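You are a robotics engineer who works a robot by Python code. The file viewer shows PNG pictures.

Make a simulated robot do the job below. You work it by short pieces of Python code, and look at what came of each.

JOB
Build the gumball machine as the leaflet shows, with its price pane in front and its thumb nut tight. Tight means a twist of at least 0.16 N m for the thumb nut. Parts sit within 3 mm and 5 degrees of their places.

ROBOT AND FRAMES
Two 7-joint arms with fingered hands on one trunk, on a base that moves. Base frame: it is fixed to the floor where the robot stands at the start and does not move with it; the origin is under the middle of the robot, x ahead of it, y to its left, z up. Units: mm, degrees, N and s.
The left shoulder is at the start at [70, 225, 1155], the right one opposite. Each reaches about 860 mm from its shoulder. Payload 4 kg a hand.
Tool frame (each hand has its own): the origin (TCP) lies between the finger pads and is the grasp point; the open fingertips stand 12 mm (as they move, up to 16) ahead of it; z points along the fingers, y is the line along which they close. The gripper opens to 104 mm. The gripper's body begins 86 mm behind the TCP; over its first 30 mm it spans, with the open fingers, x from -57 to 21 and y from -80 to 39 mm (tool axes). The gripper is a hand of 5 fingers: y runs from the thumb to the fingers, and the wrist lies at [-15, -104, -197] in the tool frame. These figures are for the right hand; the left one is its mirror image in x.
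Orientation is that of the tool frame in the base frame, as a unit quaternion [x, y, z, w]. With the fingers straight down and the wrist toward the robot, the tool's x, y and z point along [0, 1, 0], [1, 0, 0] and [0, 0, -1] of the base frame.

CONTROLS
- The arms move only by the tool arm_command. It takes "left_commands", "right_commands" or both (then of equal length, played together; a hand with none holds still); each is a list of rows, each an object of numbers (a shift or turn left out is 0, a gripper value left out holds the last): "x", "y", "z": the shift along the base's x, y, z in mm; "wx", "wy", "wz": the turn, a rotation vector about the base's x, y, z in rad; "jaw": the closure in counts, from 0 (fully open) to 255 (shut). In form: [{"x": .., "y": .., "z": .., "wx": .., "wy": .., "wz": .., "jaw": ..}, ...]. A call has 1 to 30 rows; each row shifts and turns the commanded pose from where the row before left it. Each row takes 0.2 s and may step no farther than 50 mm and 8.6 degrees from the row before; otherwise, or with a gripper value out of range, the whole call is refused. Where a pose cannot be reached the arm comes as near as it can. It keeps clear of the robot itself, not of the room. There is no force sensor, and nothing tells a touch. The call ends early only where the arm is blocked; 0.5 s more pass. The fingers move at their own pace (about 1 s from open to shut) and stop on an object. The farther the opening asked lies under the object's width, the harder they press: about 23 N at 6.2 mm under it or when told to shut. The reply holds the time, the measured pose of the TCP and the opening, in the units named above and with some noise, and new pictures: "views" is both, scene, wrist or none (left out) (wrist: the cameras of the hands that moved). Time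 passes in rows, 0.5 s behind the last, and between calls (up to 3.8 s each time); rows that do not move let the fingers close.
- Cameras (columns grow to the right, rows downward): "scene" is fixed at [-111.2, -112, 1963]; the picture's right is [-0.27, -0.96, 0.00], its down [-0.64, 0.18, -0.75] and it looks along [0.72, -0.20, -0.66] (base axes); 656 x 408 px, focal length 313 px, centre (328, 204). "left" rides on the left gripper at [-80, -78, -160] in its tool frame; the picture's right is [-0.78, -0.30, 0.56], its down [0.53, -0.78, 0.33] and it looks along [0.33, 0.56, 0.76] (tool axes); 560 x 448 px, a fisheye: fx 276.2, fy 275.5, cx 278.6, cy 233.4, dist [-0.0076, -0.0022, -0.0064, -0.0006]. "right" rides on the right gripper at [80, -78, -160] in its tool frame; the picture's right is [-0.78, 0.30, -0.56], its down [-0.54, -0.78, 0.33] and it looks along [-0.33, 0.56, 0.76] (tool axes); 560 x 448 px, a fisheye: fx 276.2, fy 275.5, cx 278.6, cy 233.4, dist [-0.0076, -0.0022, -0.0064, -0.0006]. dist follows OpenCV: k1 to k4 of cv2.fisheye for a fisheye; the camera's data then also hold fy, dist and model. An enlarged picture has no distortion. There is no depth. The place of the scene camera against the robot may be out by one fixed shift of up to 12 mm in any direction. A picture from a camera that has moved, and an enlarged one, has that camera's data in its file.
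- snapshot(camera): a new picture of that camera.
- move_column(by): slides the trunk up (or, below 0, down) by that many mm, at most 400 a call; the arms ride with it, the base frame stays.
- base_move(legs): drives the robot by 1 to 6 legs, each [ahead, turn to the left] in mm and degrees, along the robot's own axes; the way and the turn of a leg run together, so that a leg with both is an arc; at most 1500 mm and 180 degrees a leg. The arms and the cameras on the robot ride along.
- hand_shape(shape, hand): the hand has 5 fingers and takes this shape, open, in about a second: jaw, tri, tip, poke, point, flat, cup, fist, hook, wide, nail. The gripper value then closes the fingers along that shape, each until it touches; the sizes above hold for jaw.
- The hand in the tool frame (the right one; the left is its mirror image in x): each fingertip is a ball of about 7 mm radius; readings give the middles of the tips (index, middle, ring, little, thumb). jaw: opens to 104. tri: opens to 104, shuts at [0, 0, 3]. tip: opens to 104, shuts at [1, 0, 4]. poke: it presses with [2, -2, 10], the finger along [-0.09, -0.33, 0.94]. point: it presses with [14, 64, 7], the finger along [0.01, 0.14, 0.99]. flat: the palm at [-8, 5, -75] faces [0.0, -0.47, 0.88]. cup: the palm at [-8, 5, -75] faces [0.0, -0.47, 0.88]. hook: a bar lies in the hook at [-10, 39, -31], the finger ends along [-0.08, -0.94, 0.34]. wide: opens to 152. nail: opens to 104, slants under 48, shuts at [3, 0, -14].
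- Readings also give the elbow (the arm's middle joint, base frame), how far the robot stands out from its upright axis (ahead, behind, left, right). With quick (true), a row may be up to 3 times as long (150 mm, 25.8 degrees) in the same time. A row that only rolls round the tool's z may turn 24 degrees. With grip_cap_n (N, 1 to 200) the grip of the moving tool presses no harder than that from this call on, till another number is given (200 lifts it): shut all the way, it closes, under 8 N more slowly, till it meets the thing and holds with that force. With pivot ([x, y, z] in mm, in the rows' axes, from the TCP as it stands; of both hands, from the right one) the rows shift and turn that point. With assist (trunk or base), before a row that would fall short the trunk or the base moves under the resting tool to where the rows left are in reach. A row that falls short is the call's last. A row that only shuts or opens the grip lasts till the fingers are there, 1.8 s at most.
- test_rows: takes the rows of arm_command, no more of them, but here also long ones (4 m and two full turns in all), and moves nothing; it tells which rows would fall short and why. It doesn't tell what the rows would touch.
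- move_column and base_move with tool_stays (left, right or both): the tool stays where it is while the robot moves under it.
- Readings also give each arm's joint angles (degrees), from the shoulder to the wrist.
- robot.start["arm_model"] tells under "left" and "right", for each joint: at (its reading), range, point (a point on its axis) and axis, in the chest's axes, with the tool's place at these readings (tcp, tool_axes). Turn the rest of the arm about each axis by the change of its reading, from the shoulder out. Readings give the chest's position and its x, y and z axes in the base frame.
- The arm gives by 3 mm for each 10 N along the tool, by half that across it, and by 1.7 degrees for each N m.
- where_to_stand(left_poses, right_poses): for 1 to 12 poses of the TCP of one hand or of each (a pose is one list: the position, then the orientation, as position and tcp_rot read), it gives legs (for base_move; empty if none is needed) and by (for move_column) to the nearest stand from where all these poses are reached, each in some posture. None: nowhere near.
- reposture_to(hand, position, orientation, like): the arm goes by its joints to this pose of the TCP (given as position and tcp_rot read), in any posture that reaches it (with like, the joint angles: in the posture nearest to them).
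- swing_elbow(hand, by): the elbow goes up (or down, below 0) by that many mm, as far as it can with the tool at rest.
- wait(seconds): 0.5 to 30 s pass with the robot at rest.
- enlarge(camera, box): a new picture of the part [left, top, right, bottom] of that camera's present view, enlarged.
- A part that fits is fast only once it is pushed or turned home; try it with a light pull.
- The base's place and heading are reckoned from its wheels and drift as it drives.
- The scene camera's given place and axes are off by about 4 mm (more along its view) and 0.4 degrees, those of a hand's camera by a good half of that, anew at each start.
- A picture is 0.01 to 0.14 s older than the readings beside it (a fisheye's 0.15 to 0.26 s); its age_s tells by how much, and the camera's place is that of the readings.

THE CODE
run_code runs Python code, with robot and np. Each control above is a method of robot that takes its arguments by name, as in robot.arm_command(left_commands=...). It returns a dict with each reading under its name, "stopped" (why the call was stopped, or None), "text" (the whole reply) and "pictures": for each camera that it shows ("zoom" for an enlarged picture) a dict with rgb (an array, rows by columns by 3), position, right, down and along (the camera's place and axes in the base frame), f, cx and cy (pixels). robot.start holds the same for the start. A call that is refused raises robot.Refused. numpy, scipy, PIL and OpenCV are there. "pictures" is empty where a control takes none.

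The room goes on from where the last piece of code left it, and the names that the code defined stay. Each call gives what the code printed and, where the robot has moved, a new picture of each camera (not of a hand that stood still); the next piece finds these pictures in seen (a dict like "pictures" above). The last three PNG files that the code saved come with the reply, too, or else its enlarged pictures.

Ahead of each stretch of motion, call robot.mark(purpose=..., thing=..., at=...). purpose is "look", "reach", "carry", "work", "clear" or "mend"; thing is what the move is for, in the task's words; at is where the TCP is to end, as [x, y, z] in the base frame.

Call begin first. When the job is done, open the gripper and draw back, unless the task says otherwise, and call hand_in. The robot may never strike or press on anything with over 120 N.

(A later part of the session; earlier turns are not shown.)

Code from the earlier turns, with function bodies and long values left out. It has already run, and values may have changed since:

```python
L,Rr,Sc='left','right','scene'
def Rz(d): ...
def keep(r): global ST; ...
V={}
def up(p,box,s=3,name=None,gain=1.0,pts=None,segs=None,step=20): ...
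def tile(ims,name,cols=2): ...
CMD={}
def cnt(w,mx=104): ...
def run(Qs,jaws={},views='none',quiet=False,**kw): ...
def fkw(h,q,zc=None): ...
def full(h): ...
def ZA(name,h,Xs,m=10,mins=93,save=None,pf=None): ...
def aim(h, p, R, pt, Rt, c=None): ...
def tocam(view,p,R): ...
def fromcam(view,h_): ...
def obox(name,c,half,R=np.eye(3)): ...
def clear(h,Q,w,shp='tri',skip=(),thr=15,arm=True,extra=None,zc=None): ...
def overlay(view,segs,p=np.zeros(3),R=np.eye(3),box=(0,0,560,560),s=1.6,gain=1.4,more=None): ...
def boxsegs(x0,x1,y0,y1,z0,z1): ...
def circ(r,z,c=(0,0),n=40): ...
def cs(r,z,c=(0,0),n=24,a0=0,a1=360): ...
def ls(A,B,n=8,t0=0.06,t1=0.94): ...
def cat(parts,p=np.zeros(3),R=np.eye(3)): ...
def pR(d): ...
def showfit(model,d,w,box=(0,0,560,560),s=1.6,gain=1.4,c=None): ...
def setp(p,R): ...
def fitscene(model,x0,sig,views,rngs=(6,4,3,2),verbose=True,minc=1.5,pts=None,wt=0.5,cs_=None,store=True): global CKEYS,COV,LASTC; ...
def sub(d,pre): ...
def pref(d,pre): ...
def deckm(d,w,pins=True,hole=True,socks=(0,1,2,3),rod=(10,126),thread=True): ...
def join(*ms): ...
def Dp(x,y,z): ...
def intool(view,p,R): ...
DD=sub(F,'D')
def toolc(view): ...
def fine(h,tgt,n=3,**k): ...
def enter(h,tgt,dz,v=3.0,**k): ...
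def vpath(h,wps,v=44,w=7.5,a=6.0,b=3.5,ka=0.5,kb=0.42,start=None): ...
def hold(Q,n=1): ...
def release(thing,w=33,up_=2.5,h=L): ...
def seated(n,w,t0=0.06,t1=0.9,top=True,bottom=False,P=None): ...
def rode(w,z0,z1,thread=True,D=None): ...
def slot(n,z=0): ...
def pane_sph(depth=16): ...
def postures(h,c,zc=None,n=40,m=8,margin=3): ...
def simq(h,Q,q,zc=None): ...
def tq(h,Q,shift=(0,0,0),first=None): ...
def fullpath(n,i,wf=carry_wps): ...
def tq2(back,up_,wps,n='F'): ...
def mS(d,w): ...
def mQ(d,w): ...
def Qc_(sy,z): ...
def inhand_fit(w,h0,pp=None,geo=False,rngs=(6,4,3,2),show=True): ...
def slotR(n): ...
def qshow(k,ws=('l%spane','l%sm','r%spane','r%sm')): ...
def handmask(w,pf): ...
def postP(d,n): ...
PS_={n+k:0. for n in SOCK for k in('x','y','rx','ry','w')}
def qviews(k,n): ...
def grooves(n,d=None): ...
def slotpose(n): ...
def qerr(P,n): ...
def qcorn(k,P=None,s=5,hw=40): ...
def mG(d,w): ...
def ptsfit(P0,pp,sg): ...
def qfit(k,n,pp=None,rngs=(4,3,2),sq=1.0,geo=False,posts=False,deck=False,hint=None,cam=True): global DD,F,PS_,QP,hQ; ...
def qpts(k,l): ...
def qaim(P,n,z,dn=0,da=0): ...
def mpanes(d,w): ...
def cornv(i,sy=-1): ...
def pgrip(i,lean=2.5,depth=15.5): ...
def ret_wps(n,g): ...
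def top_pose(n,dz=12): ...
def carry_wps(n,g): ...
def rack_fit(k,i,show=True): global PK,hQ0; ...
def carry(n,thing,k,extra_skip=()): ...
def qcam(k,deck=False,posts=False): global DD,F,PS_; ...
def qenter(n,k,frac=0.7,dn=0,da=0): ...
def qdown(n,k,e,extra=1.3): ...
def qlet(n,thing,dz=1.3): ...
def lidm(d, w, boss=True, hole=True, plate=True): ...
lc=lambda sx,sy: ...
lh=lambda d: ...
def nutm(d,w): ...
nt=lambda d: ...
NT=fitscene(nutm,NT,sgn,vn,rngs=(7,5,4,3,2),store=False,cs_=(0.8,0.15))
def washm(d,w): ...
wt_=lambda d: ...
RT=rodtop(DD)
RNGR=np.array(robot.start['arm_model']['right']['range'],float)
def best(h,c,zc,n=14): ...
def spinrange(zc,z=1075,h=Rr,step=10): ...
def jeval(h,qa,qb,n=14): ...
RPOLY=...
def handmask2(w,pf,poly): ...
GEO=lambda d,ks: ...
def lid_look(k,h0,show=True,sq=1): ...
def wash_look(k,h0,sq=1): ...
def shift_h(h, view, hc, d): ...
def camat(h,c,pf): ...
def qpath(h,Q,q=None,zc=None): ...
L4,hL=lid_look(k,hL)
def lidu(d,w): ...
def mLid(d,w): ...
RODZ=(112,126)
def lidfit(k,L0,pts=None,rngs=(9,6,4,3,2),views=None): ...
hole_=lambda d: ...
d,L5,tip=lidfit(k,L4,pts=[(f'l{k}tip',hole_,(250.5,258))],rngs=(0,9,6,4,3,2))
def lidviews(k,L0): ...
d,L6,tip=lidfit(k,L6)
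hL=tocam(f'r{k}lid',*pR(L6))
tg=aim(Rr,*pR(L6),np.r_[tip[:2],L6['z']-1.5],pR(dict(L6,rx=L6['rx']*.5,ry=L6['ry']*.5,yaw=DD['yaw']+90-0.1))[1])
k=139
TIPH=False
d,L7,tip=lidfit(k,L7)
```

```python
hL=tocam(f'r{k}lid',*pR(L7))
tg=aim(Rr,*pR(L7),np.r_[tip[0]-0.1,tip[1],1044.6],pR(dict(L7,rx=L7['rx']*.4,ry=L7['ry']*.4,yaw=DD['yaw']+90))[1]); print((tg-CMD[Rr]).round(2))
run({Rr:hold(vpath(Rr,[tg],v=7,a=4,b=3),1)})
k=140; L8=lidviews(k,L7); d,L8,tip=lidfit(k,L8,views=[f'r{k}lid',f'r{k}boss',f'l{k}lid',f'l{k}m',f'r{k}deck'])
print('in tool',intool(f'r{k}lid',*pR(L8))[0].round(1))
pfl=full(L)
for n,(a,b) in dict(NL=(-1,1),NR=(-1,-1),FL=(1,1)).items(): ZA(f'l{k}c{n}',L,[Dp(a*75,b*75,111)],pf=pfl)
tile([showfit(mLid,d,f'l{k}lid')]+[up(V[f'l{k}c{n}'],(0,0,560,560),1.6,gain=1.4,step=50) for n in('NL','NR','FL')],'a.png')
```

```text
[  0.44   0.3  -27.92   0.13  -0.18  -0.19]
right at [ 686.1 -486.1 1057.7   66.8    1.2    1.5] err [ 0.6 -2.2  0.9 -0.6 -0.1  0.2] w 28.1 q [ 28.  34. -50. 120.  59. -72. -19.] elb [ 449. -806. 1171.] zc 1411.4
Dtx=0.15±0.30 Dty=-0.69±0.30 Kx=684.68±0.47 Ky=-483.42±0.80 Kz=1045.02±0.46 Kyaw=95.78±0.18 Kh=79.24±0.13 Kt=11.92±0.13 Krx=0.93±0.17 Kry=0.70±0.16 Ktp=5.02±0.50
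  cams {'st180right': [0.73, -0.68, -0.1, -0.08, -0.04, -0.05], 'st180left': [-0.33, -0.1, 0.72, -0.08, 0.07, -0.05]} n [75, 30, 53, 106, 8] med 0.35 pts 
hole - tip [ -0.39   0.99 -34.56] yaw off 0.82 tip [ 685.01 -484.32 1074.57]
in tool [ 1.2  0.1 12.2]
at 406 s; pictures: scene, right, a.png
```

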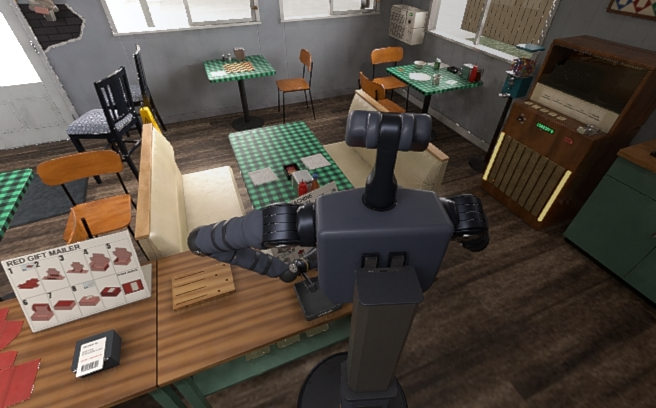

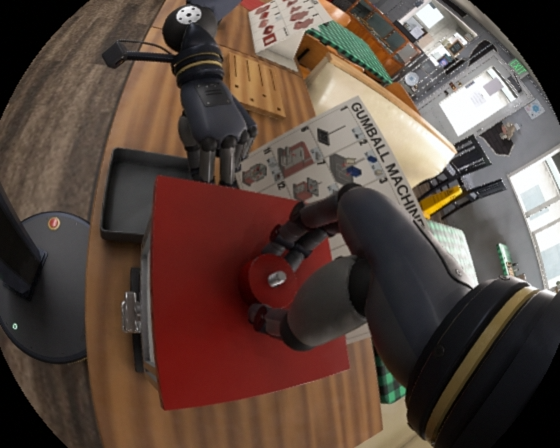

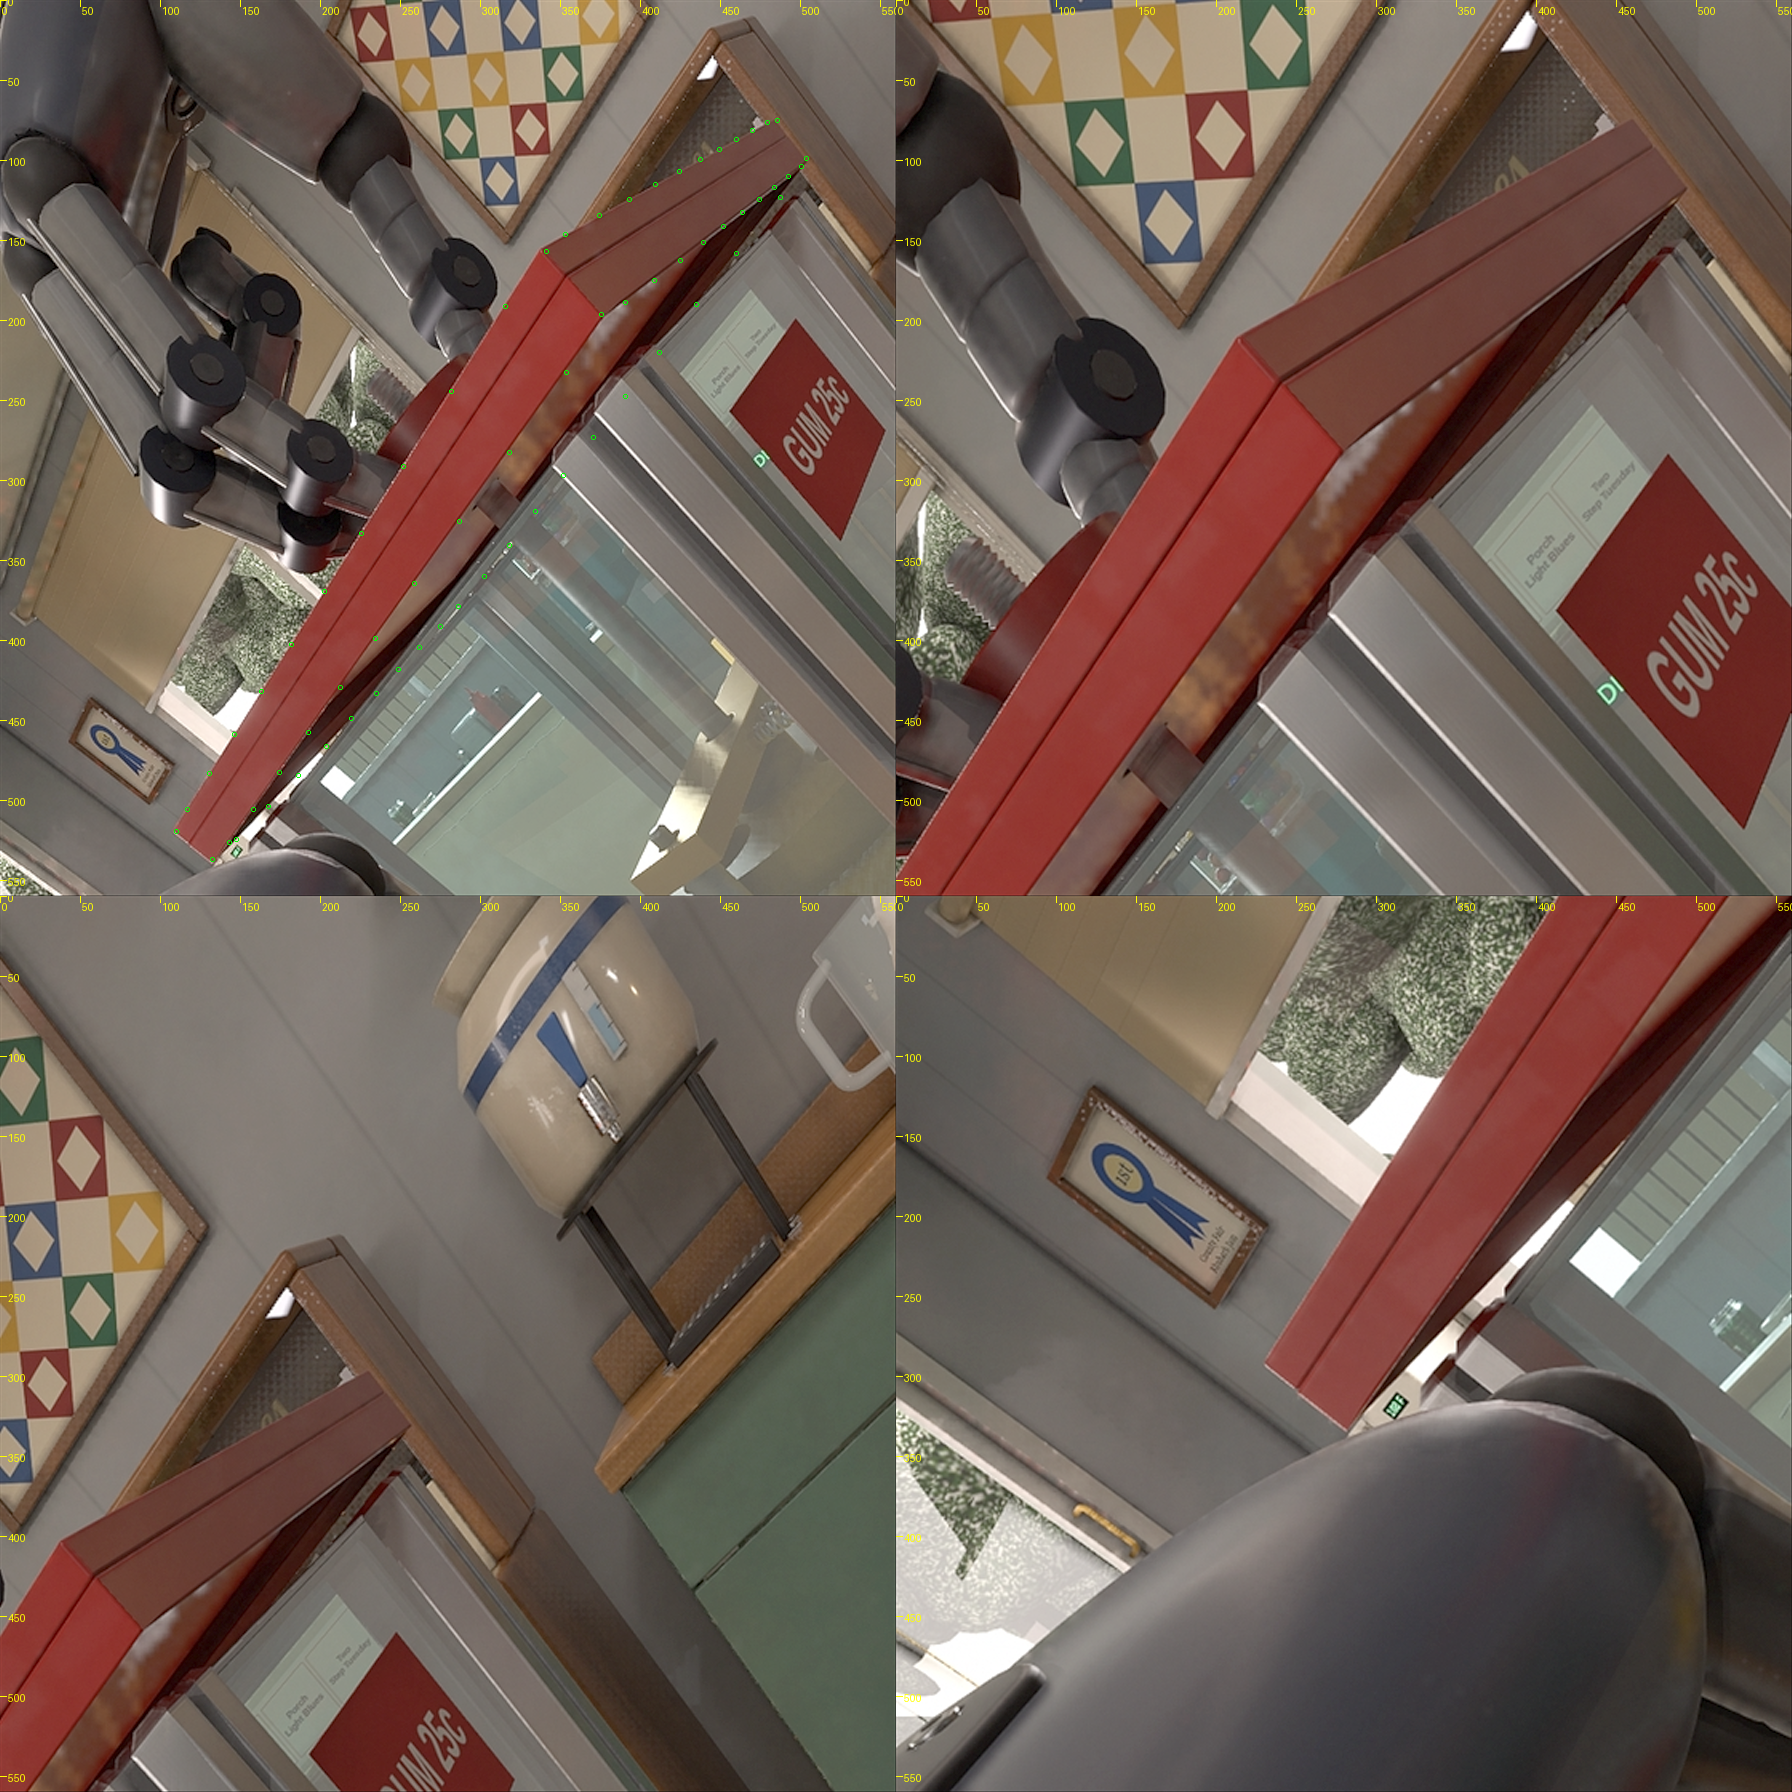

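```python
def lidnear(d,w):
    p,R=pR(d); h=d['h']; t=d['t']; A=lambda *a:np.array(a,float)
    # lid frame is turned 90 deg: machine front = +y side of lid, machine left = +x side
    parts=[ls(A(-h,h,z),A(h,h,z),12) for z in(0,-t)]+[ls(A(h,h,z),A(h,-h*0.85,z),12) for z in(0,-t)]+[ls(A(x,y,0),A(x,y,-t),3) for x,y in[(-h,h),(h,h),(h,-h)]]
    return cat(parts,p,R)
_mLid=mLid
def mLid(d,w):
    if w[0]=='l' and w.endswith('lid'): return lidnear(sub(d,'K'),w)
    if w.endswith('boss'): 
        return join(lidm(sub(d,'K'),w,plate=False,hole=False))
    return _mLid(d,w)
L8['h']=79.28; L8['t']=12
d,L8b,tip=lidfit(k,L8,views=[f'r{k}lid',f'r{k}boss',f'l{k}lid',f'l{k}m',f'r{k}deck'],rngs=(5,4,3,2))
tile([showfit(mLid,d,w) for w in[f'l{k}lid',f'l{k}m',f'r{k}deck']]+[overlay(f'r{k}boss',[circ(3.9,0),circ(3.9,-12),circ(3,0)],RT,box=(180,120,480,420),s=2.98)],'a.png')
```

```text
Dtx=0.15±0.30 Dty=-0.69±0.30 Kx=684.72±0.41 Ky=-483.14±0.72 Kz=1044.92±0.45 Kyaw=95.87±0.15 Kh=79.26±0.12 Kt=11.99±0.12 Krx=1.08±0.17 Kry=0.81±0.18 Ktp=5.02±0.50
  cams {'st180right': [0.72, -0.71, 0.04, -0.13, -0.03, -0.03], 'st180left': [-0.33, -0.05, 0.63, -0.09, 0.08, -0.03]} n [69, 24, 51, 109, 13] med 0.31 pts 
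hole - tip [ -0.36   1.27 -34.66] yaw off 0.91 tip [ 685.01 -484.32 1074.57]
at 406 s; pictures: a.png
```

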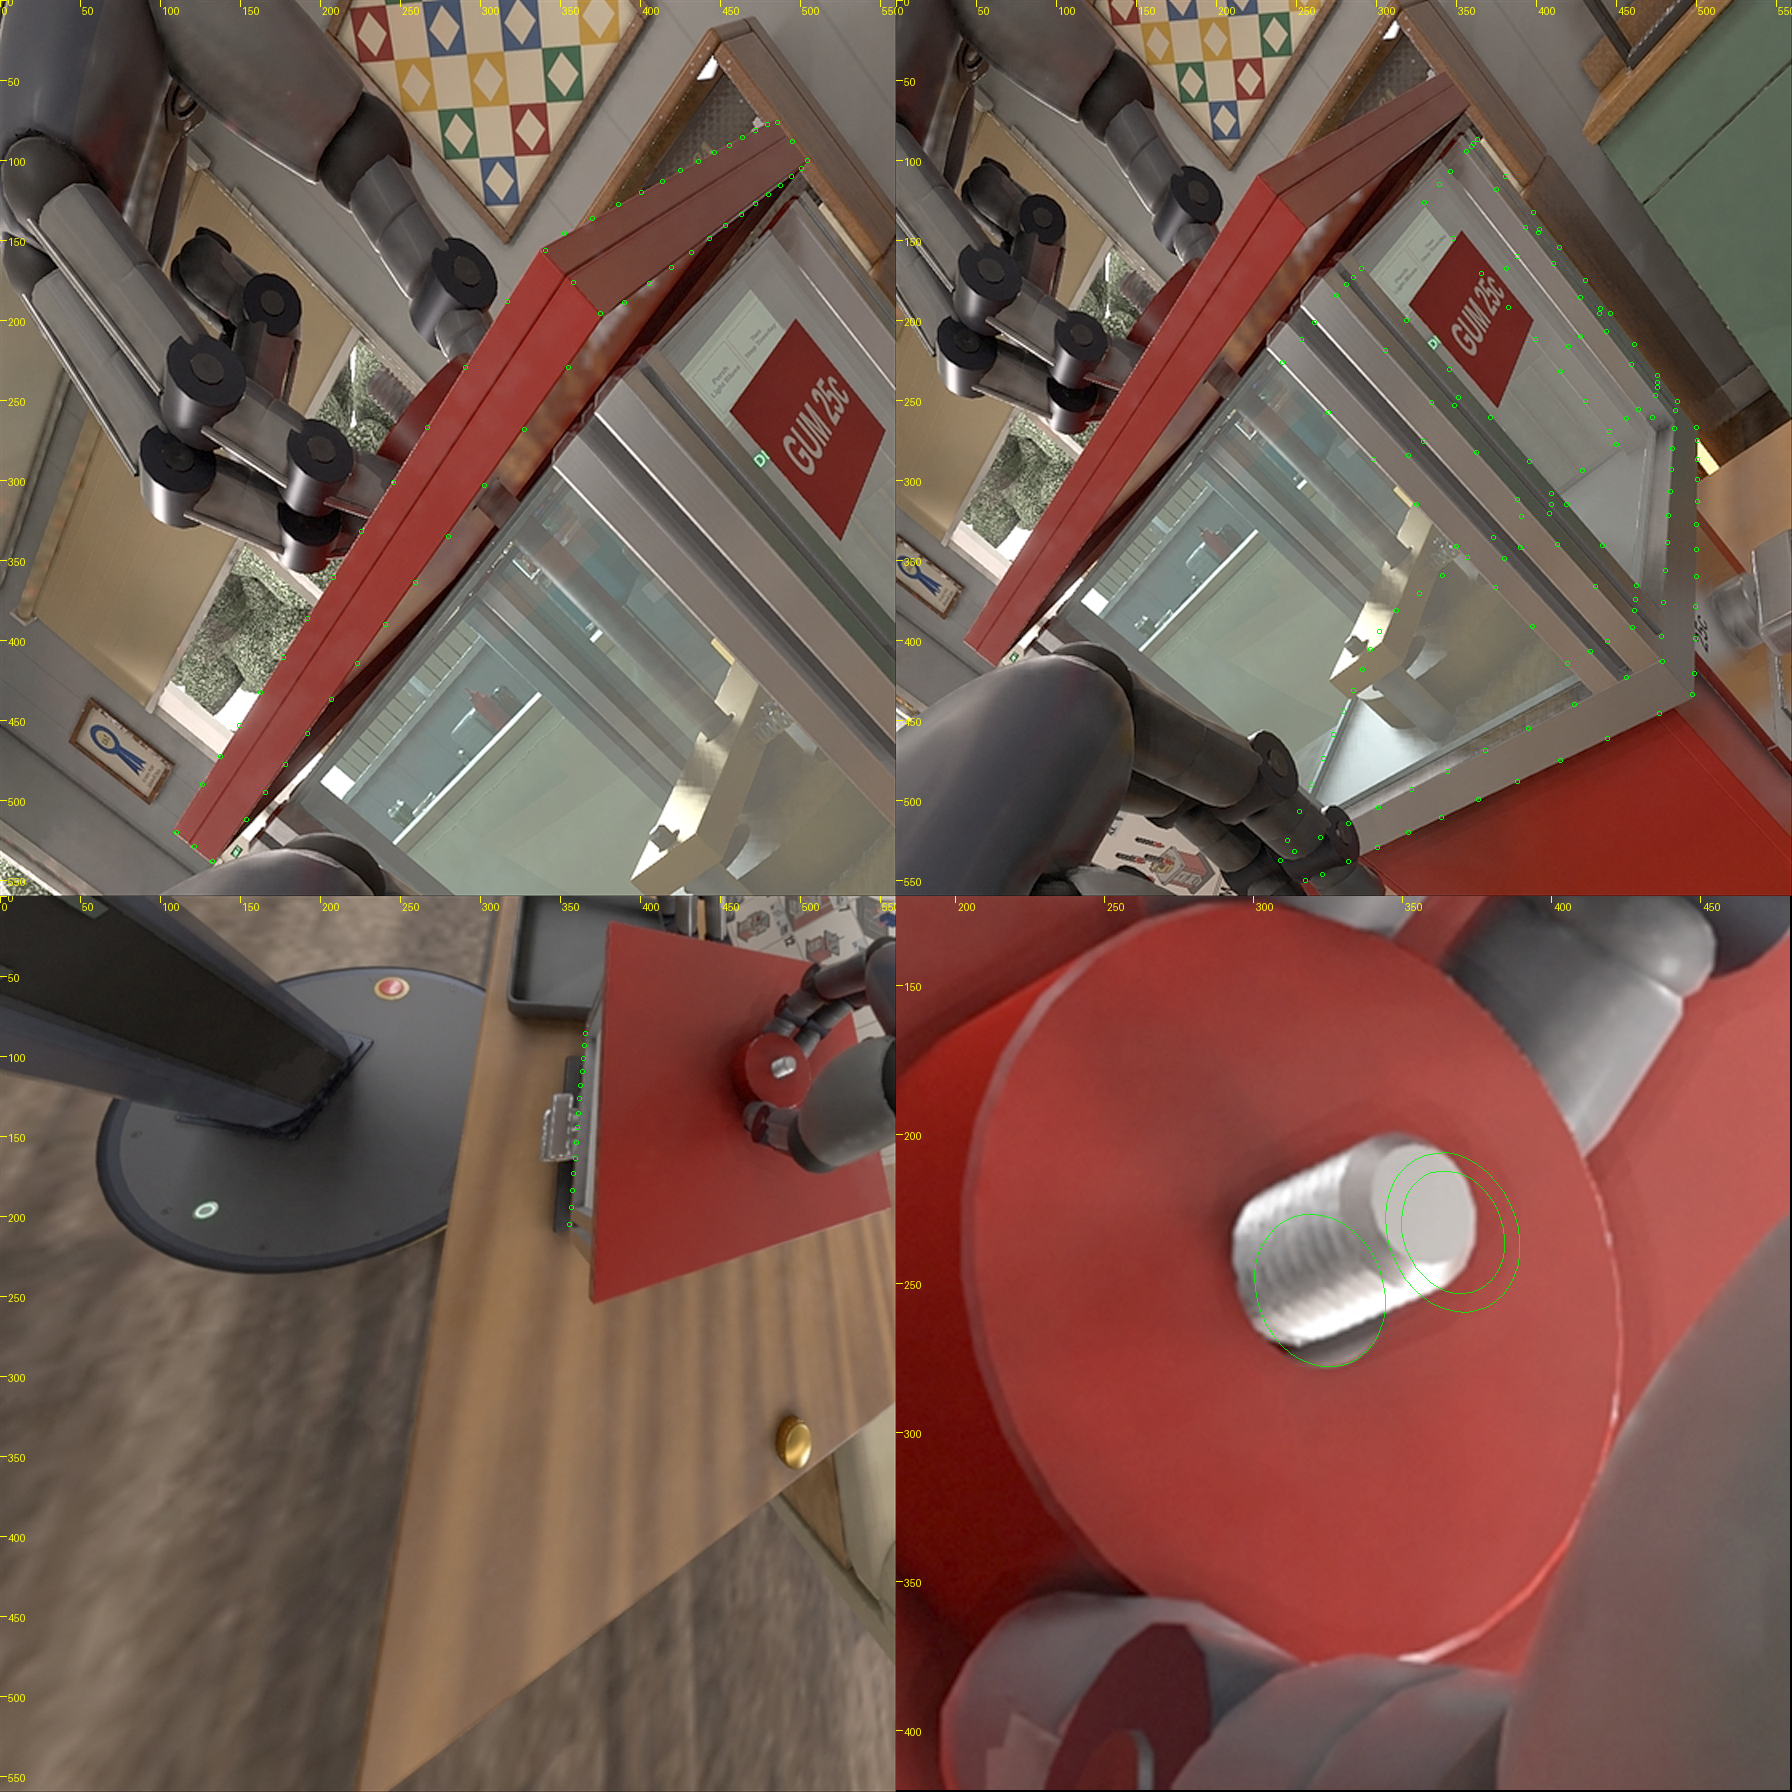

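```python
tip_=lambda d:pR(sub(d,'D'))[0]+pR(sub(d,'D'))[1]@[d['Dtx'],d['Dty'],d['Dtz']]
def lidfit2(k,L0,views,pts=None,rngs=(0,6,4,3,2),cs_=(1.5,0.35),extra={}):
    x0={**pref(DD,'D'),**PS_,**pref(dict(L0,tp=5.0),'K')}
    sg=GEO(x0,dict(dict(Kx=3,Ky=3,Kz=3,Krx=2,Kry=2,Kyaw=3,Kh=.15,Dtx=.3,Dty=.3,Dtz=.5),**extra))
    d=fitscene(mLid,x0,sg,views,rngs=rngs,pts=pts,cs_=cs_,store=True)
    Ld=sub(d,'K'); p,R=pR(Ld); tip=tip_(d)
    print('hole - tip',(p+R@[0,0,-Ld['tp']]-tip).round(2),'yaw off',round(Ld['yaw']-90-DD['yaw'],2),'tip',tip.round(2)); return d,Ld,tip
pfr=full(Rr); w=f'r{k}deck2'; ZA(w,Rr,[Dp(-80,b*85,z) for b in(1,-1) for z in(-10,110)],m=6,pf=pfr); V[f'r{k}deck']=V[w]; handmask2(f'r{k}deck',pfr,RPOLY)
d,L8c,tip=lidfit2(k,L8b,[f'r{k}lid',f'r{k}boss',f'l{k}lid',f'l{k}m',f'r{k}deck'],pts=[(f'r{k}boss',tip_,(358,223.5))]*3,rngs=(4,4,3,2))
tile([showfit(mLid,d,w) for w in[f'r{k}lid',f'r{k}deck']],'a.png')
```

```text
Dtx=0.01±0.28 Dty=-0.65±0.29 Dtz=153.75±0.43 Kx=685.39±0.29 Ky=-484.64±0.34 Kz=1045.51±0.50 Kyaw=95.77±0.16 Kh=79.25±0.13 Krx=1.01±0.20 Kry=0.76±0.20
  cams {'st180right': [1.92, 0.16, -0.57, -0.01, 0.02, -0.12], 'st180left': [-0.43, 0.13, 0.25, -0.11, 0.11, 0.02]} n [74, 27, 49, 104, 12] med 0.34 pts [0.1 0.  0.1 0.  0.1 0. ]
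hole - tip [  0.46  -0.26 -33.81] yaw off 0.81 tip [ 684.87 -484.29 1074.32]
at 406 s; pictures: a.png
```

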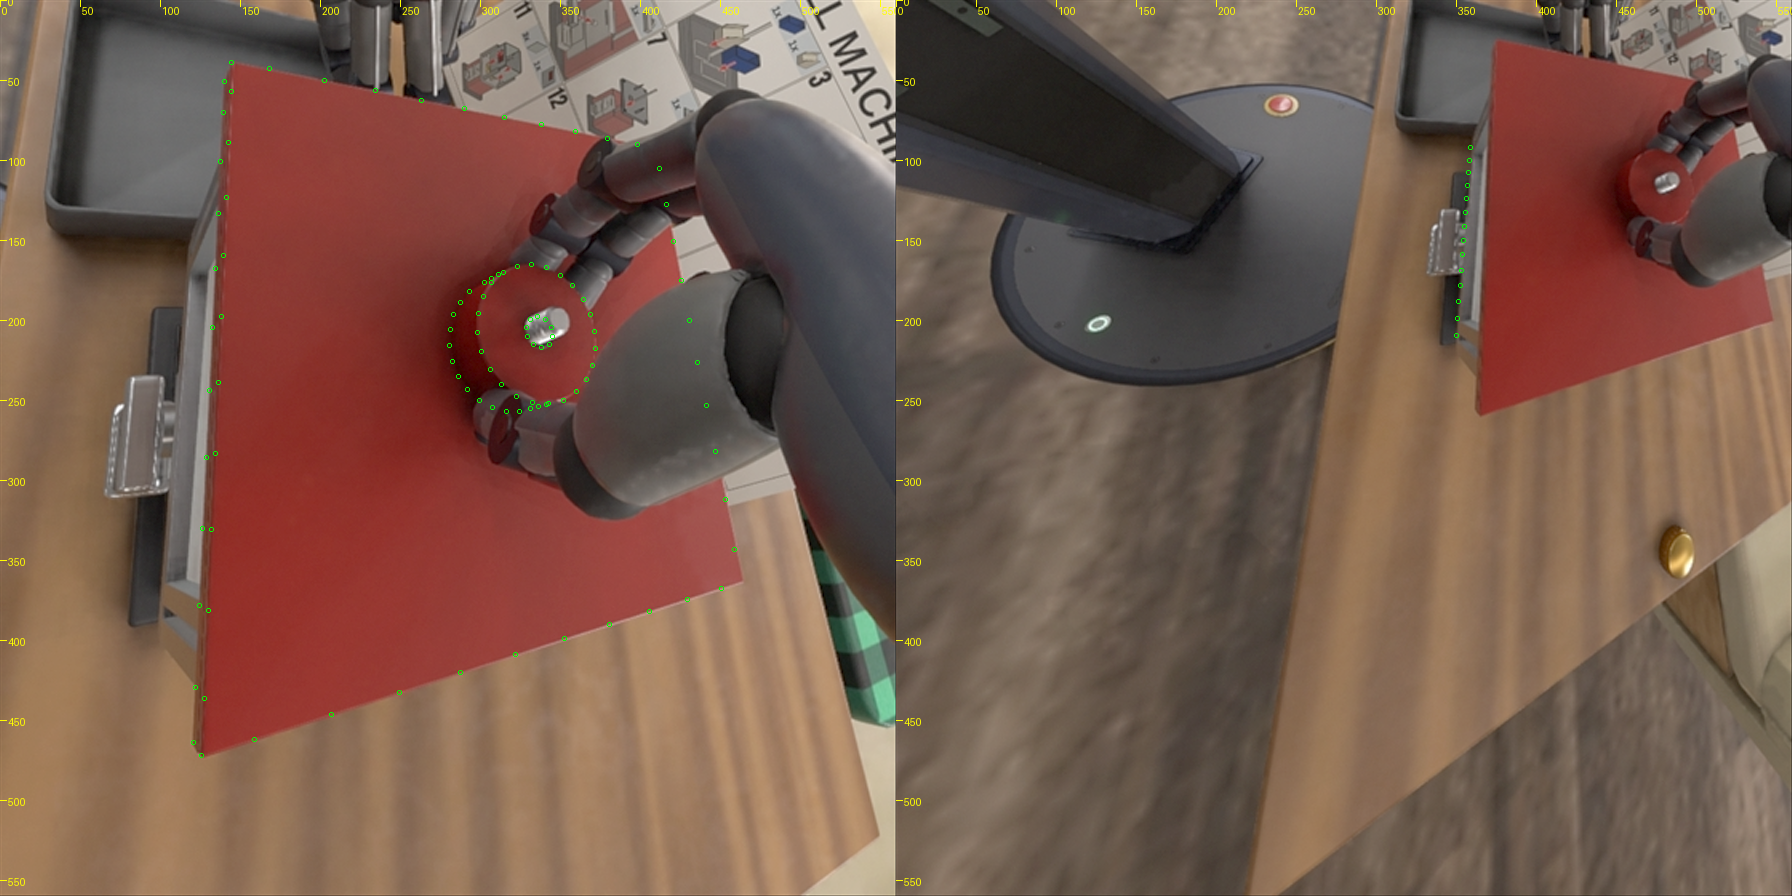

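```python
L8=L8c; hL=tocam(f'r{k}lid',*pR(L8))
tg=aim(Rr,*pR(L8),np.r_[L8['x']-0.3,L8['y']+0.25,L8['z']-1],pR(dict(L8,rx=L8['rx']*.4,ry=L8['ry']*.4,yaw=DD['yaw']+90+0.05))[1]); print((tg-CMD[Rr]).round(2))
enter(Rr,tg,L8['z']-1-1034.2,v=2.8)
k=141; L9=lidviews(k,L8); d,L9,tip=lidfit2(k,L9,[f'r{k}lid',f'r{k}boss',f'l{k}lid',f'l{k}m',f'r{k}deck'],rngs=(8,6,4,3,2),cs_=(1.0,0.25))
print('in tool',intool(f'r{k}lid',*pR(L9))[0].round(1))
pfl=full(L); ZA(f'l{k}c',L,[Dp(-75,75,111)],pf=pfl)
tile([showfit(mLid,d,f'l{k}lid'),up(V[f'l{k}c'],(0,0,560,560),1.6,gain=1.4,step=50),showfit(mLid,d,f'r{k}lid'),showfit(mLid,d,f'r{k}boss')],'a.png')
```

```text
[-0.38  0.37 -1.01 -0.74 -0.65 -0.39]
right at [ 686.3 -486.  1047.2   66.3    0.7    0.9] err [ 1.2 -2.5  1.7 -0.3 -0.   0. ] w 28.1 q [ 28.  34. -51. 119.  57. -71. -19.] elb [ 448. -802. 1168.] zc 1412.8
Dtx=0.15±0.30 Dty=-0.69±0.30 Dtz=154.00±0.50 Kx=685.15±0.42 Ky=-483.62±0.91 Kz=1035.72±0.45 Kyaw=95.02±0.16 Kh=79.27±0.13 Krx=0.05±0.18 Kry=-0.04±0.19
  cams {'st181right': [0.28, -0.14, 0.28, -0.03, -0.07, 0.01], 'st181left': [-0.48, -0.07, 0.15, -0.11, 0.08, -0.02]} n [63, 23, 49, 101, 12] med 0.27 pts 
hole - tip [  0.14   0.7  -43.85] yaw off 0.06 tip [ 685.01 -484.32 1074.57]
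in tool [ 1.2  0.2 12.1]
at 408 s; pictures: scene, right, a.png
```

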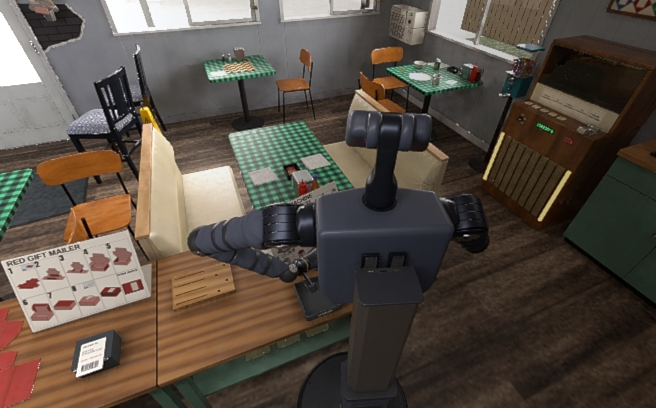

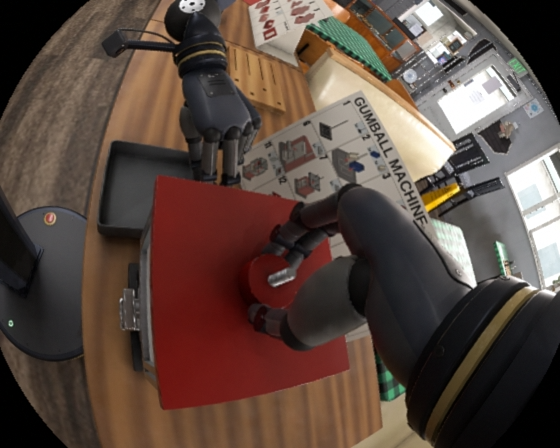

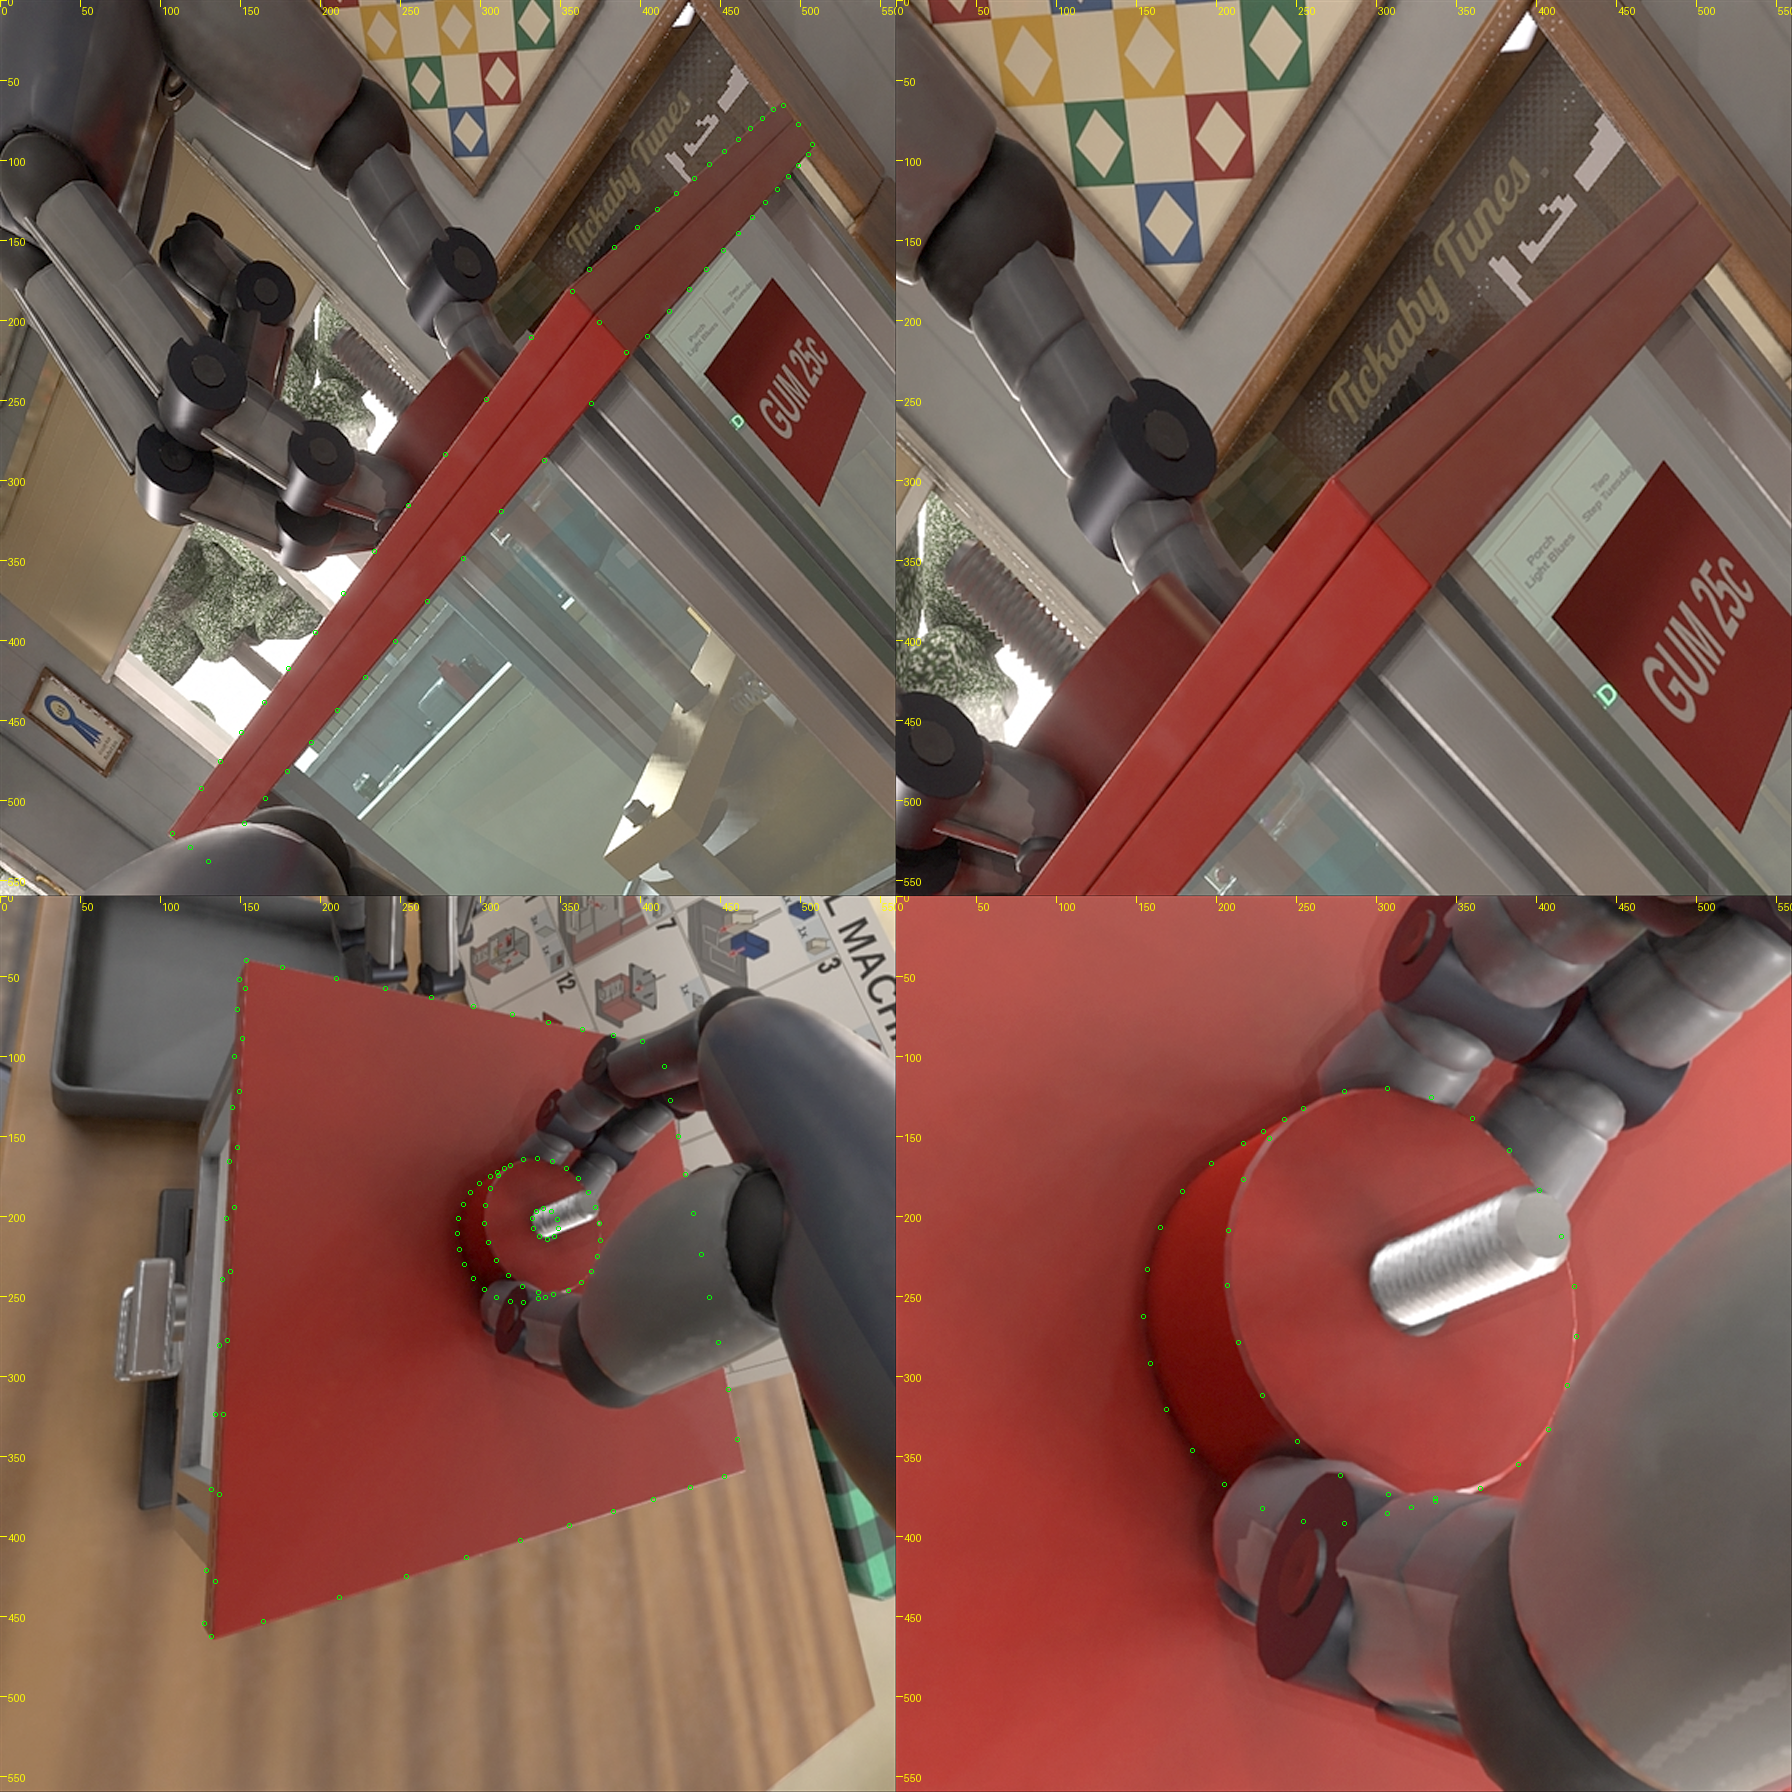

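```python
LS=dict(L9,x=RT[0],y=RT[1],rx=0,ry=0,yaw=DD['yaw']+90); print(LS)
obox('lid',[RT[0],RT[1],LS['z']-6],[79.4,79.4,6],Rz(DD['yaw'])); obox('boss',[RT[0],RT[1],LS['z']+8.5],[19.7,19.7,8.6])
c0=np.array([RT[0],RT[1],1076,66,0,0.])
for s in(1,-1):
    Q=np.array([c0+[0,0,0,s*12*i,0,0] for i in range(0,22)]); print(s,tq(Rr,Q),Q[[0,-1],3])
    J=qpath(Rr,Q)
    for c,j in list(zip(Q,J))[::2]:
        _,_,Ps=fkw(Rr,j[:7],None); print('  ',c[3],j.round(0),'elb',np.round(Ps[3]),'wr',np.round(Ps[5]))
print(RNGR)
```

```text
{'x': np.float64(685.0115237119012), 'y': np.float64(-484.3229098449943), 'z': 1035.7156448296848, 'yaw': 94.9633176472573, 'h': 79.27023939280883, 't': 11.987252061695358, 'rb': 19.744389671388024, 'hb': 17.143196476180727, 'rh': 4.5061458511901105, 'rx': 0, 'ry': 0, 'tp': 5.0}
1 X18-22/22 joint 7 at its 1.0 [ 66. 318.]
   66.0 [ 30.  33. -50. 123.  57. -75. -15.   0.   0.] elb [ 459. -804. 1174.] wr [ 656. -586. 1273.]
   90.0 [ 38.  32. -53. 114.  75. -79. -40.   0.   0.] elb [ 491. -803. 1192.] wr [ 700. -589. 1273.]
   114.0 [ 44.  27. -57. 105.  86. -89. -62.   0.   0.] elb [ 526. -787. 1204.] wr [ 741. -574. 1273.]
   138.0 [ 50.  22. -62.  97.  91. -99. -82.   0.   0.] elb [ 560. -763. 1217.] wr [ 773. -543. 1273.]
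   162.0 [  54.   16.  -68.   91.   93. -110. -100.    0.    0.] elb [ 588. -736. 1231.] wr [ 789. -502. 1273.]
   186.0 [  61.   12.  -77.   89.   94. -115. -118.    0.    0.] elb [ 615. -716. 1257.] wr [ 787. -459. 1273.]
   210.0 [  69.    8.  -90.   90.   94. -115. -136.    0.    0.] elb [ 640. -701. 1297.] wr [ 768. -419. 1273.]
   234.0 [  75.    5.  -99.   94.   90. -115. -153.    0.    0.] elb [ 653. -686. 1325.] wr [ 734. -391. 1273.]
   258.0 [  79.    4. -104.  101.   82. -114. -170.    0.    0.] elb [ 660. -680. 1344.] wr [ 692. -379. 1273.]
   282.0 [  99.    0. -124.  113.   81.  -95. -172.   40.   12.] elb [ 668. -665. 1453.] wr [ 651. -410. 1277.]
   306.0 [ 122.  -23. -142.  125.   74.  -59. -172.   10.    7.] elb [ 633. -528. 1556.] wr [ 584. -428. 1266.]
-1 X14-22/22 joint 6, 7 at  1.0 [  66. -186.]
   66.0 [ 30.  33. -50. 123.  57. -75. -15.   0.   0.] elb [ 459. -804. 1174.] wr [ 656. -586. 1273.]
   42.0 [ 24.  31. -49. 130.  36. -79.  11.   0.   0.] elb [ 438. -789. 1154.] wr [ 617. -565. 1273.]
   18.0 [ 19.  25. -51. 133.  14. -90.  32.   0.   0.] elb [ 427. -751. 1128.] wr [ 590. -531. 1273.]
   -6.0 [  16.   16.  -54.  132.   -5. -104.   48.    0.    0.] elb [ 426. -701. 1107.] wr [ 580. -488. 1273.]
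   -30.0 [  12.    5.  -53.  127.  -25. -115.   57.    0.    0.] elb [ 420. -634. 1092.] wr [ 587. -445. 1273.]
   -54.0 [   1.  -13.  -45.  119.  -51. -115.   58.    0.    0.] elb [ 386. -525. 1095.] wr [ 611. -409. 1273.]
   -78.0 [  -3.  -23.  -40.  112.  -65. -115.   71.    6.    3.] elb [ 379. -469. 1114.] wr [ 637. -389. 1267.]
   -102.0 [  -5.  -23.  -38.  111.  -66. -115.   92.   27.   13.] elb [ 367. -466. 1114.] wr [ 637. -395. 1248.]
   -126.0 [  -7.  -23.  -35.  112.  -62. -115.  113.   46.   23.] elb [ 356. -465. 1114.] wr [ 636. -409. 1235.]
   -150.0 [  -9.  -23.  -31.  113.  -52. -115.  138.   62.   31.] elb [ 349. -464. 1114.] wr [ 636. -429. 1227.]
   -174.0 [  -8.  -23.  -26.  114.  -35. -115.  169.   72.   36.] elb [ 352. -466. 1113.] wr [ 642. -453. 1223.]
[[ -66.  170.]
 [ -23.  147.]
 [-147.  147.]
 [   2.  144.]
 [-164.  164.]
 [-115.  115.]
 [-172.  172.]]
at 408 s; pictures: scene
```

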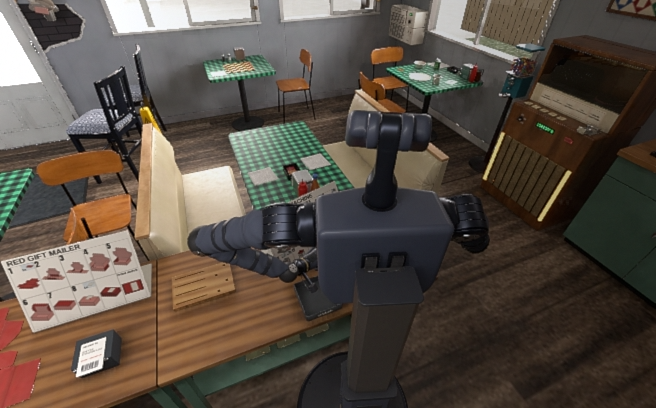

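```python
NT2=dict(NT,x=NT['x']+1.5)
pn=np.array([NT2['x'],NT2['y'],828,5,0,1.5])
s=CMD[Rr].copy()
wN=[s+[0,0,22,0,0,0],s+[6,-12,58,-3,0,0],(765,-620,1095,40,0,1.5),(838,-745,975,15,0,1.5),(853,-774,880,6,0,1.5),pn]
Q=hold(vpath(Rr,wN,v=44,w=7.5),1); print(len(Q),tq(Rr,Q)); clear(Rr,Q,54,thr=25)
assert tq(Rr,Q)=='ok'
release('lid',w=54,up_=0,h=Rr)
robot.mark(purpose='reach',thing='thumb nut',at=[float(pn[0]),float(pn[1]),793.0])
run({Rr:Q},{Rr:[None]*6+[cnt(50,102)]},views='wrist')
```

```text
20 ok
clear: fing/boss 2@0, thumb/boss 4@0, thumb/lid 7@0, fing/lid 7@0, fing/rod 22@2, thumb/rod 23@0, curl/rod 24@0
right at [ 686.7 -485.5 1045.    66.3    0.7    0.9] err [ 1.6 -2.  -0.5 -0.3 -0.   0. ] w 57.1 q [ 28.  34. -51. 119.  57. -71. -19.] elb [ 446. -803. 1168.] zc 1412.7

right at [ 857.7 -778.9  827.3    4.8    0.1    1.6] err [ 2.3 -2.9 -0.7 -0.2  0.1  0.1] w 50.7 q [ 28.  25. -36.  51.  50. -30. -17.] elb [ 469. -770. 1152.] zc 1412.4
at 413 s; pictures: scene, right
```

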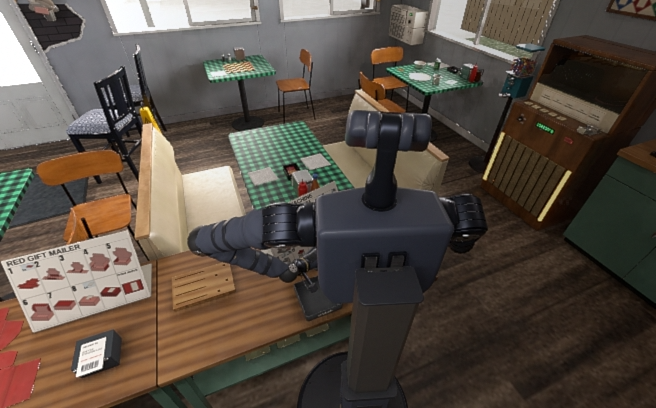

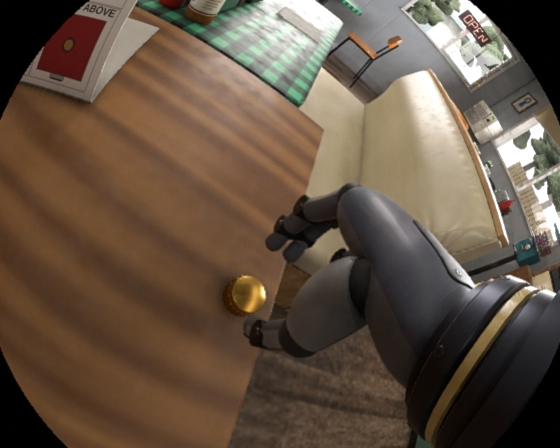

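```python
k=142; pfr=full(Rr); w=f'r{k}nut'
ZA(w,Rr,[[NT2['x']+a*30,NT2['y']+b*30,788] for a in(1,-1) for b in(1,-1)],pf=pfr)
N1=fitscene(nutm,NT2,GEO(NT2,dict(x=4,y=4,z=.7,r=.2,r2=.3,h1=.5,h2=.4)),[w],rngs=(14,10,6,4,3,2),store=False,cs_=(.01,.01))
print('in tool',intool(w,*pR(N1))[0].round(1), toolc(w).round(1), ST['right_fingertips'])
pfl=full(L); ZA(f'l{k}m',L,[Dp(a*84,b*84,z) for a in(1,-1) for b in(1,-1) for z in(0,150)],m=4,pf=pfl)
tile([showfit(nutm,N1,w),overlay(f'l{k}m',boxsegs(-79.3,79.3,-79.3,79.3,-12,0),*pR(LS))],'a.png')
```

```text
x=853.82±0.32 y=-777.07±0.27 z=780.30±0.67 r=16.25±0.13 h1=14.00±0.50 r2=14.90±0.12 h2=16.76±0.33
  cams {'st183right': [0.0, -0.0, -0.0, -0.0, -0.0, -0.0]} n [33] med 0.39 pts 
in tool [ 0.2 -3.9 46.2] [ 856.5 -777.2  826.6    4.7    0.3    1.5] [[9.0, 31.8, 4.1], [-8.8, 32.4, 4.7], [-24.8, -7.3, -54.5], [-36.6, -8.0, -61.1], [-0.2, -33.2, 2.6]]
at 413 s; pictures: a.png
```

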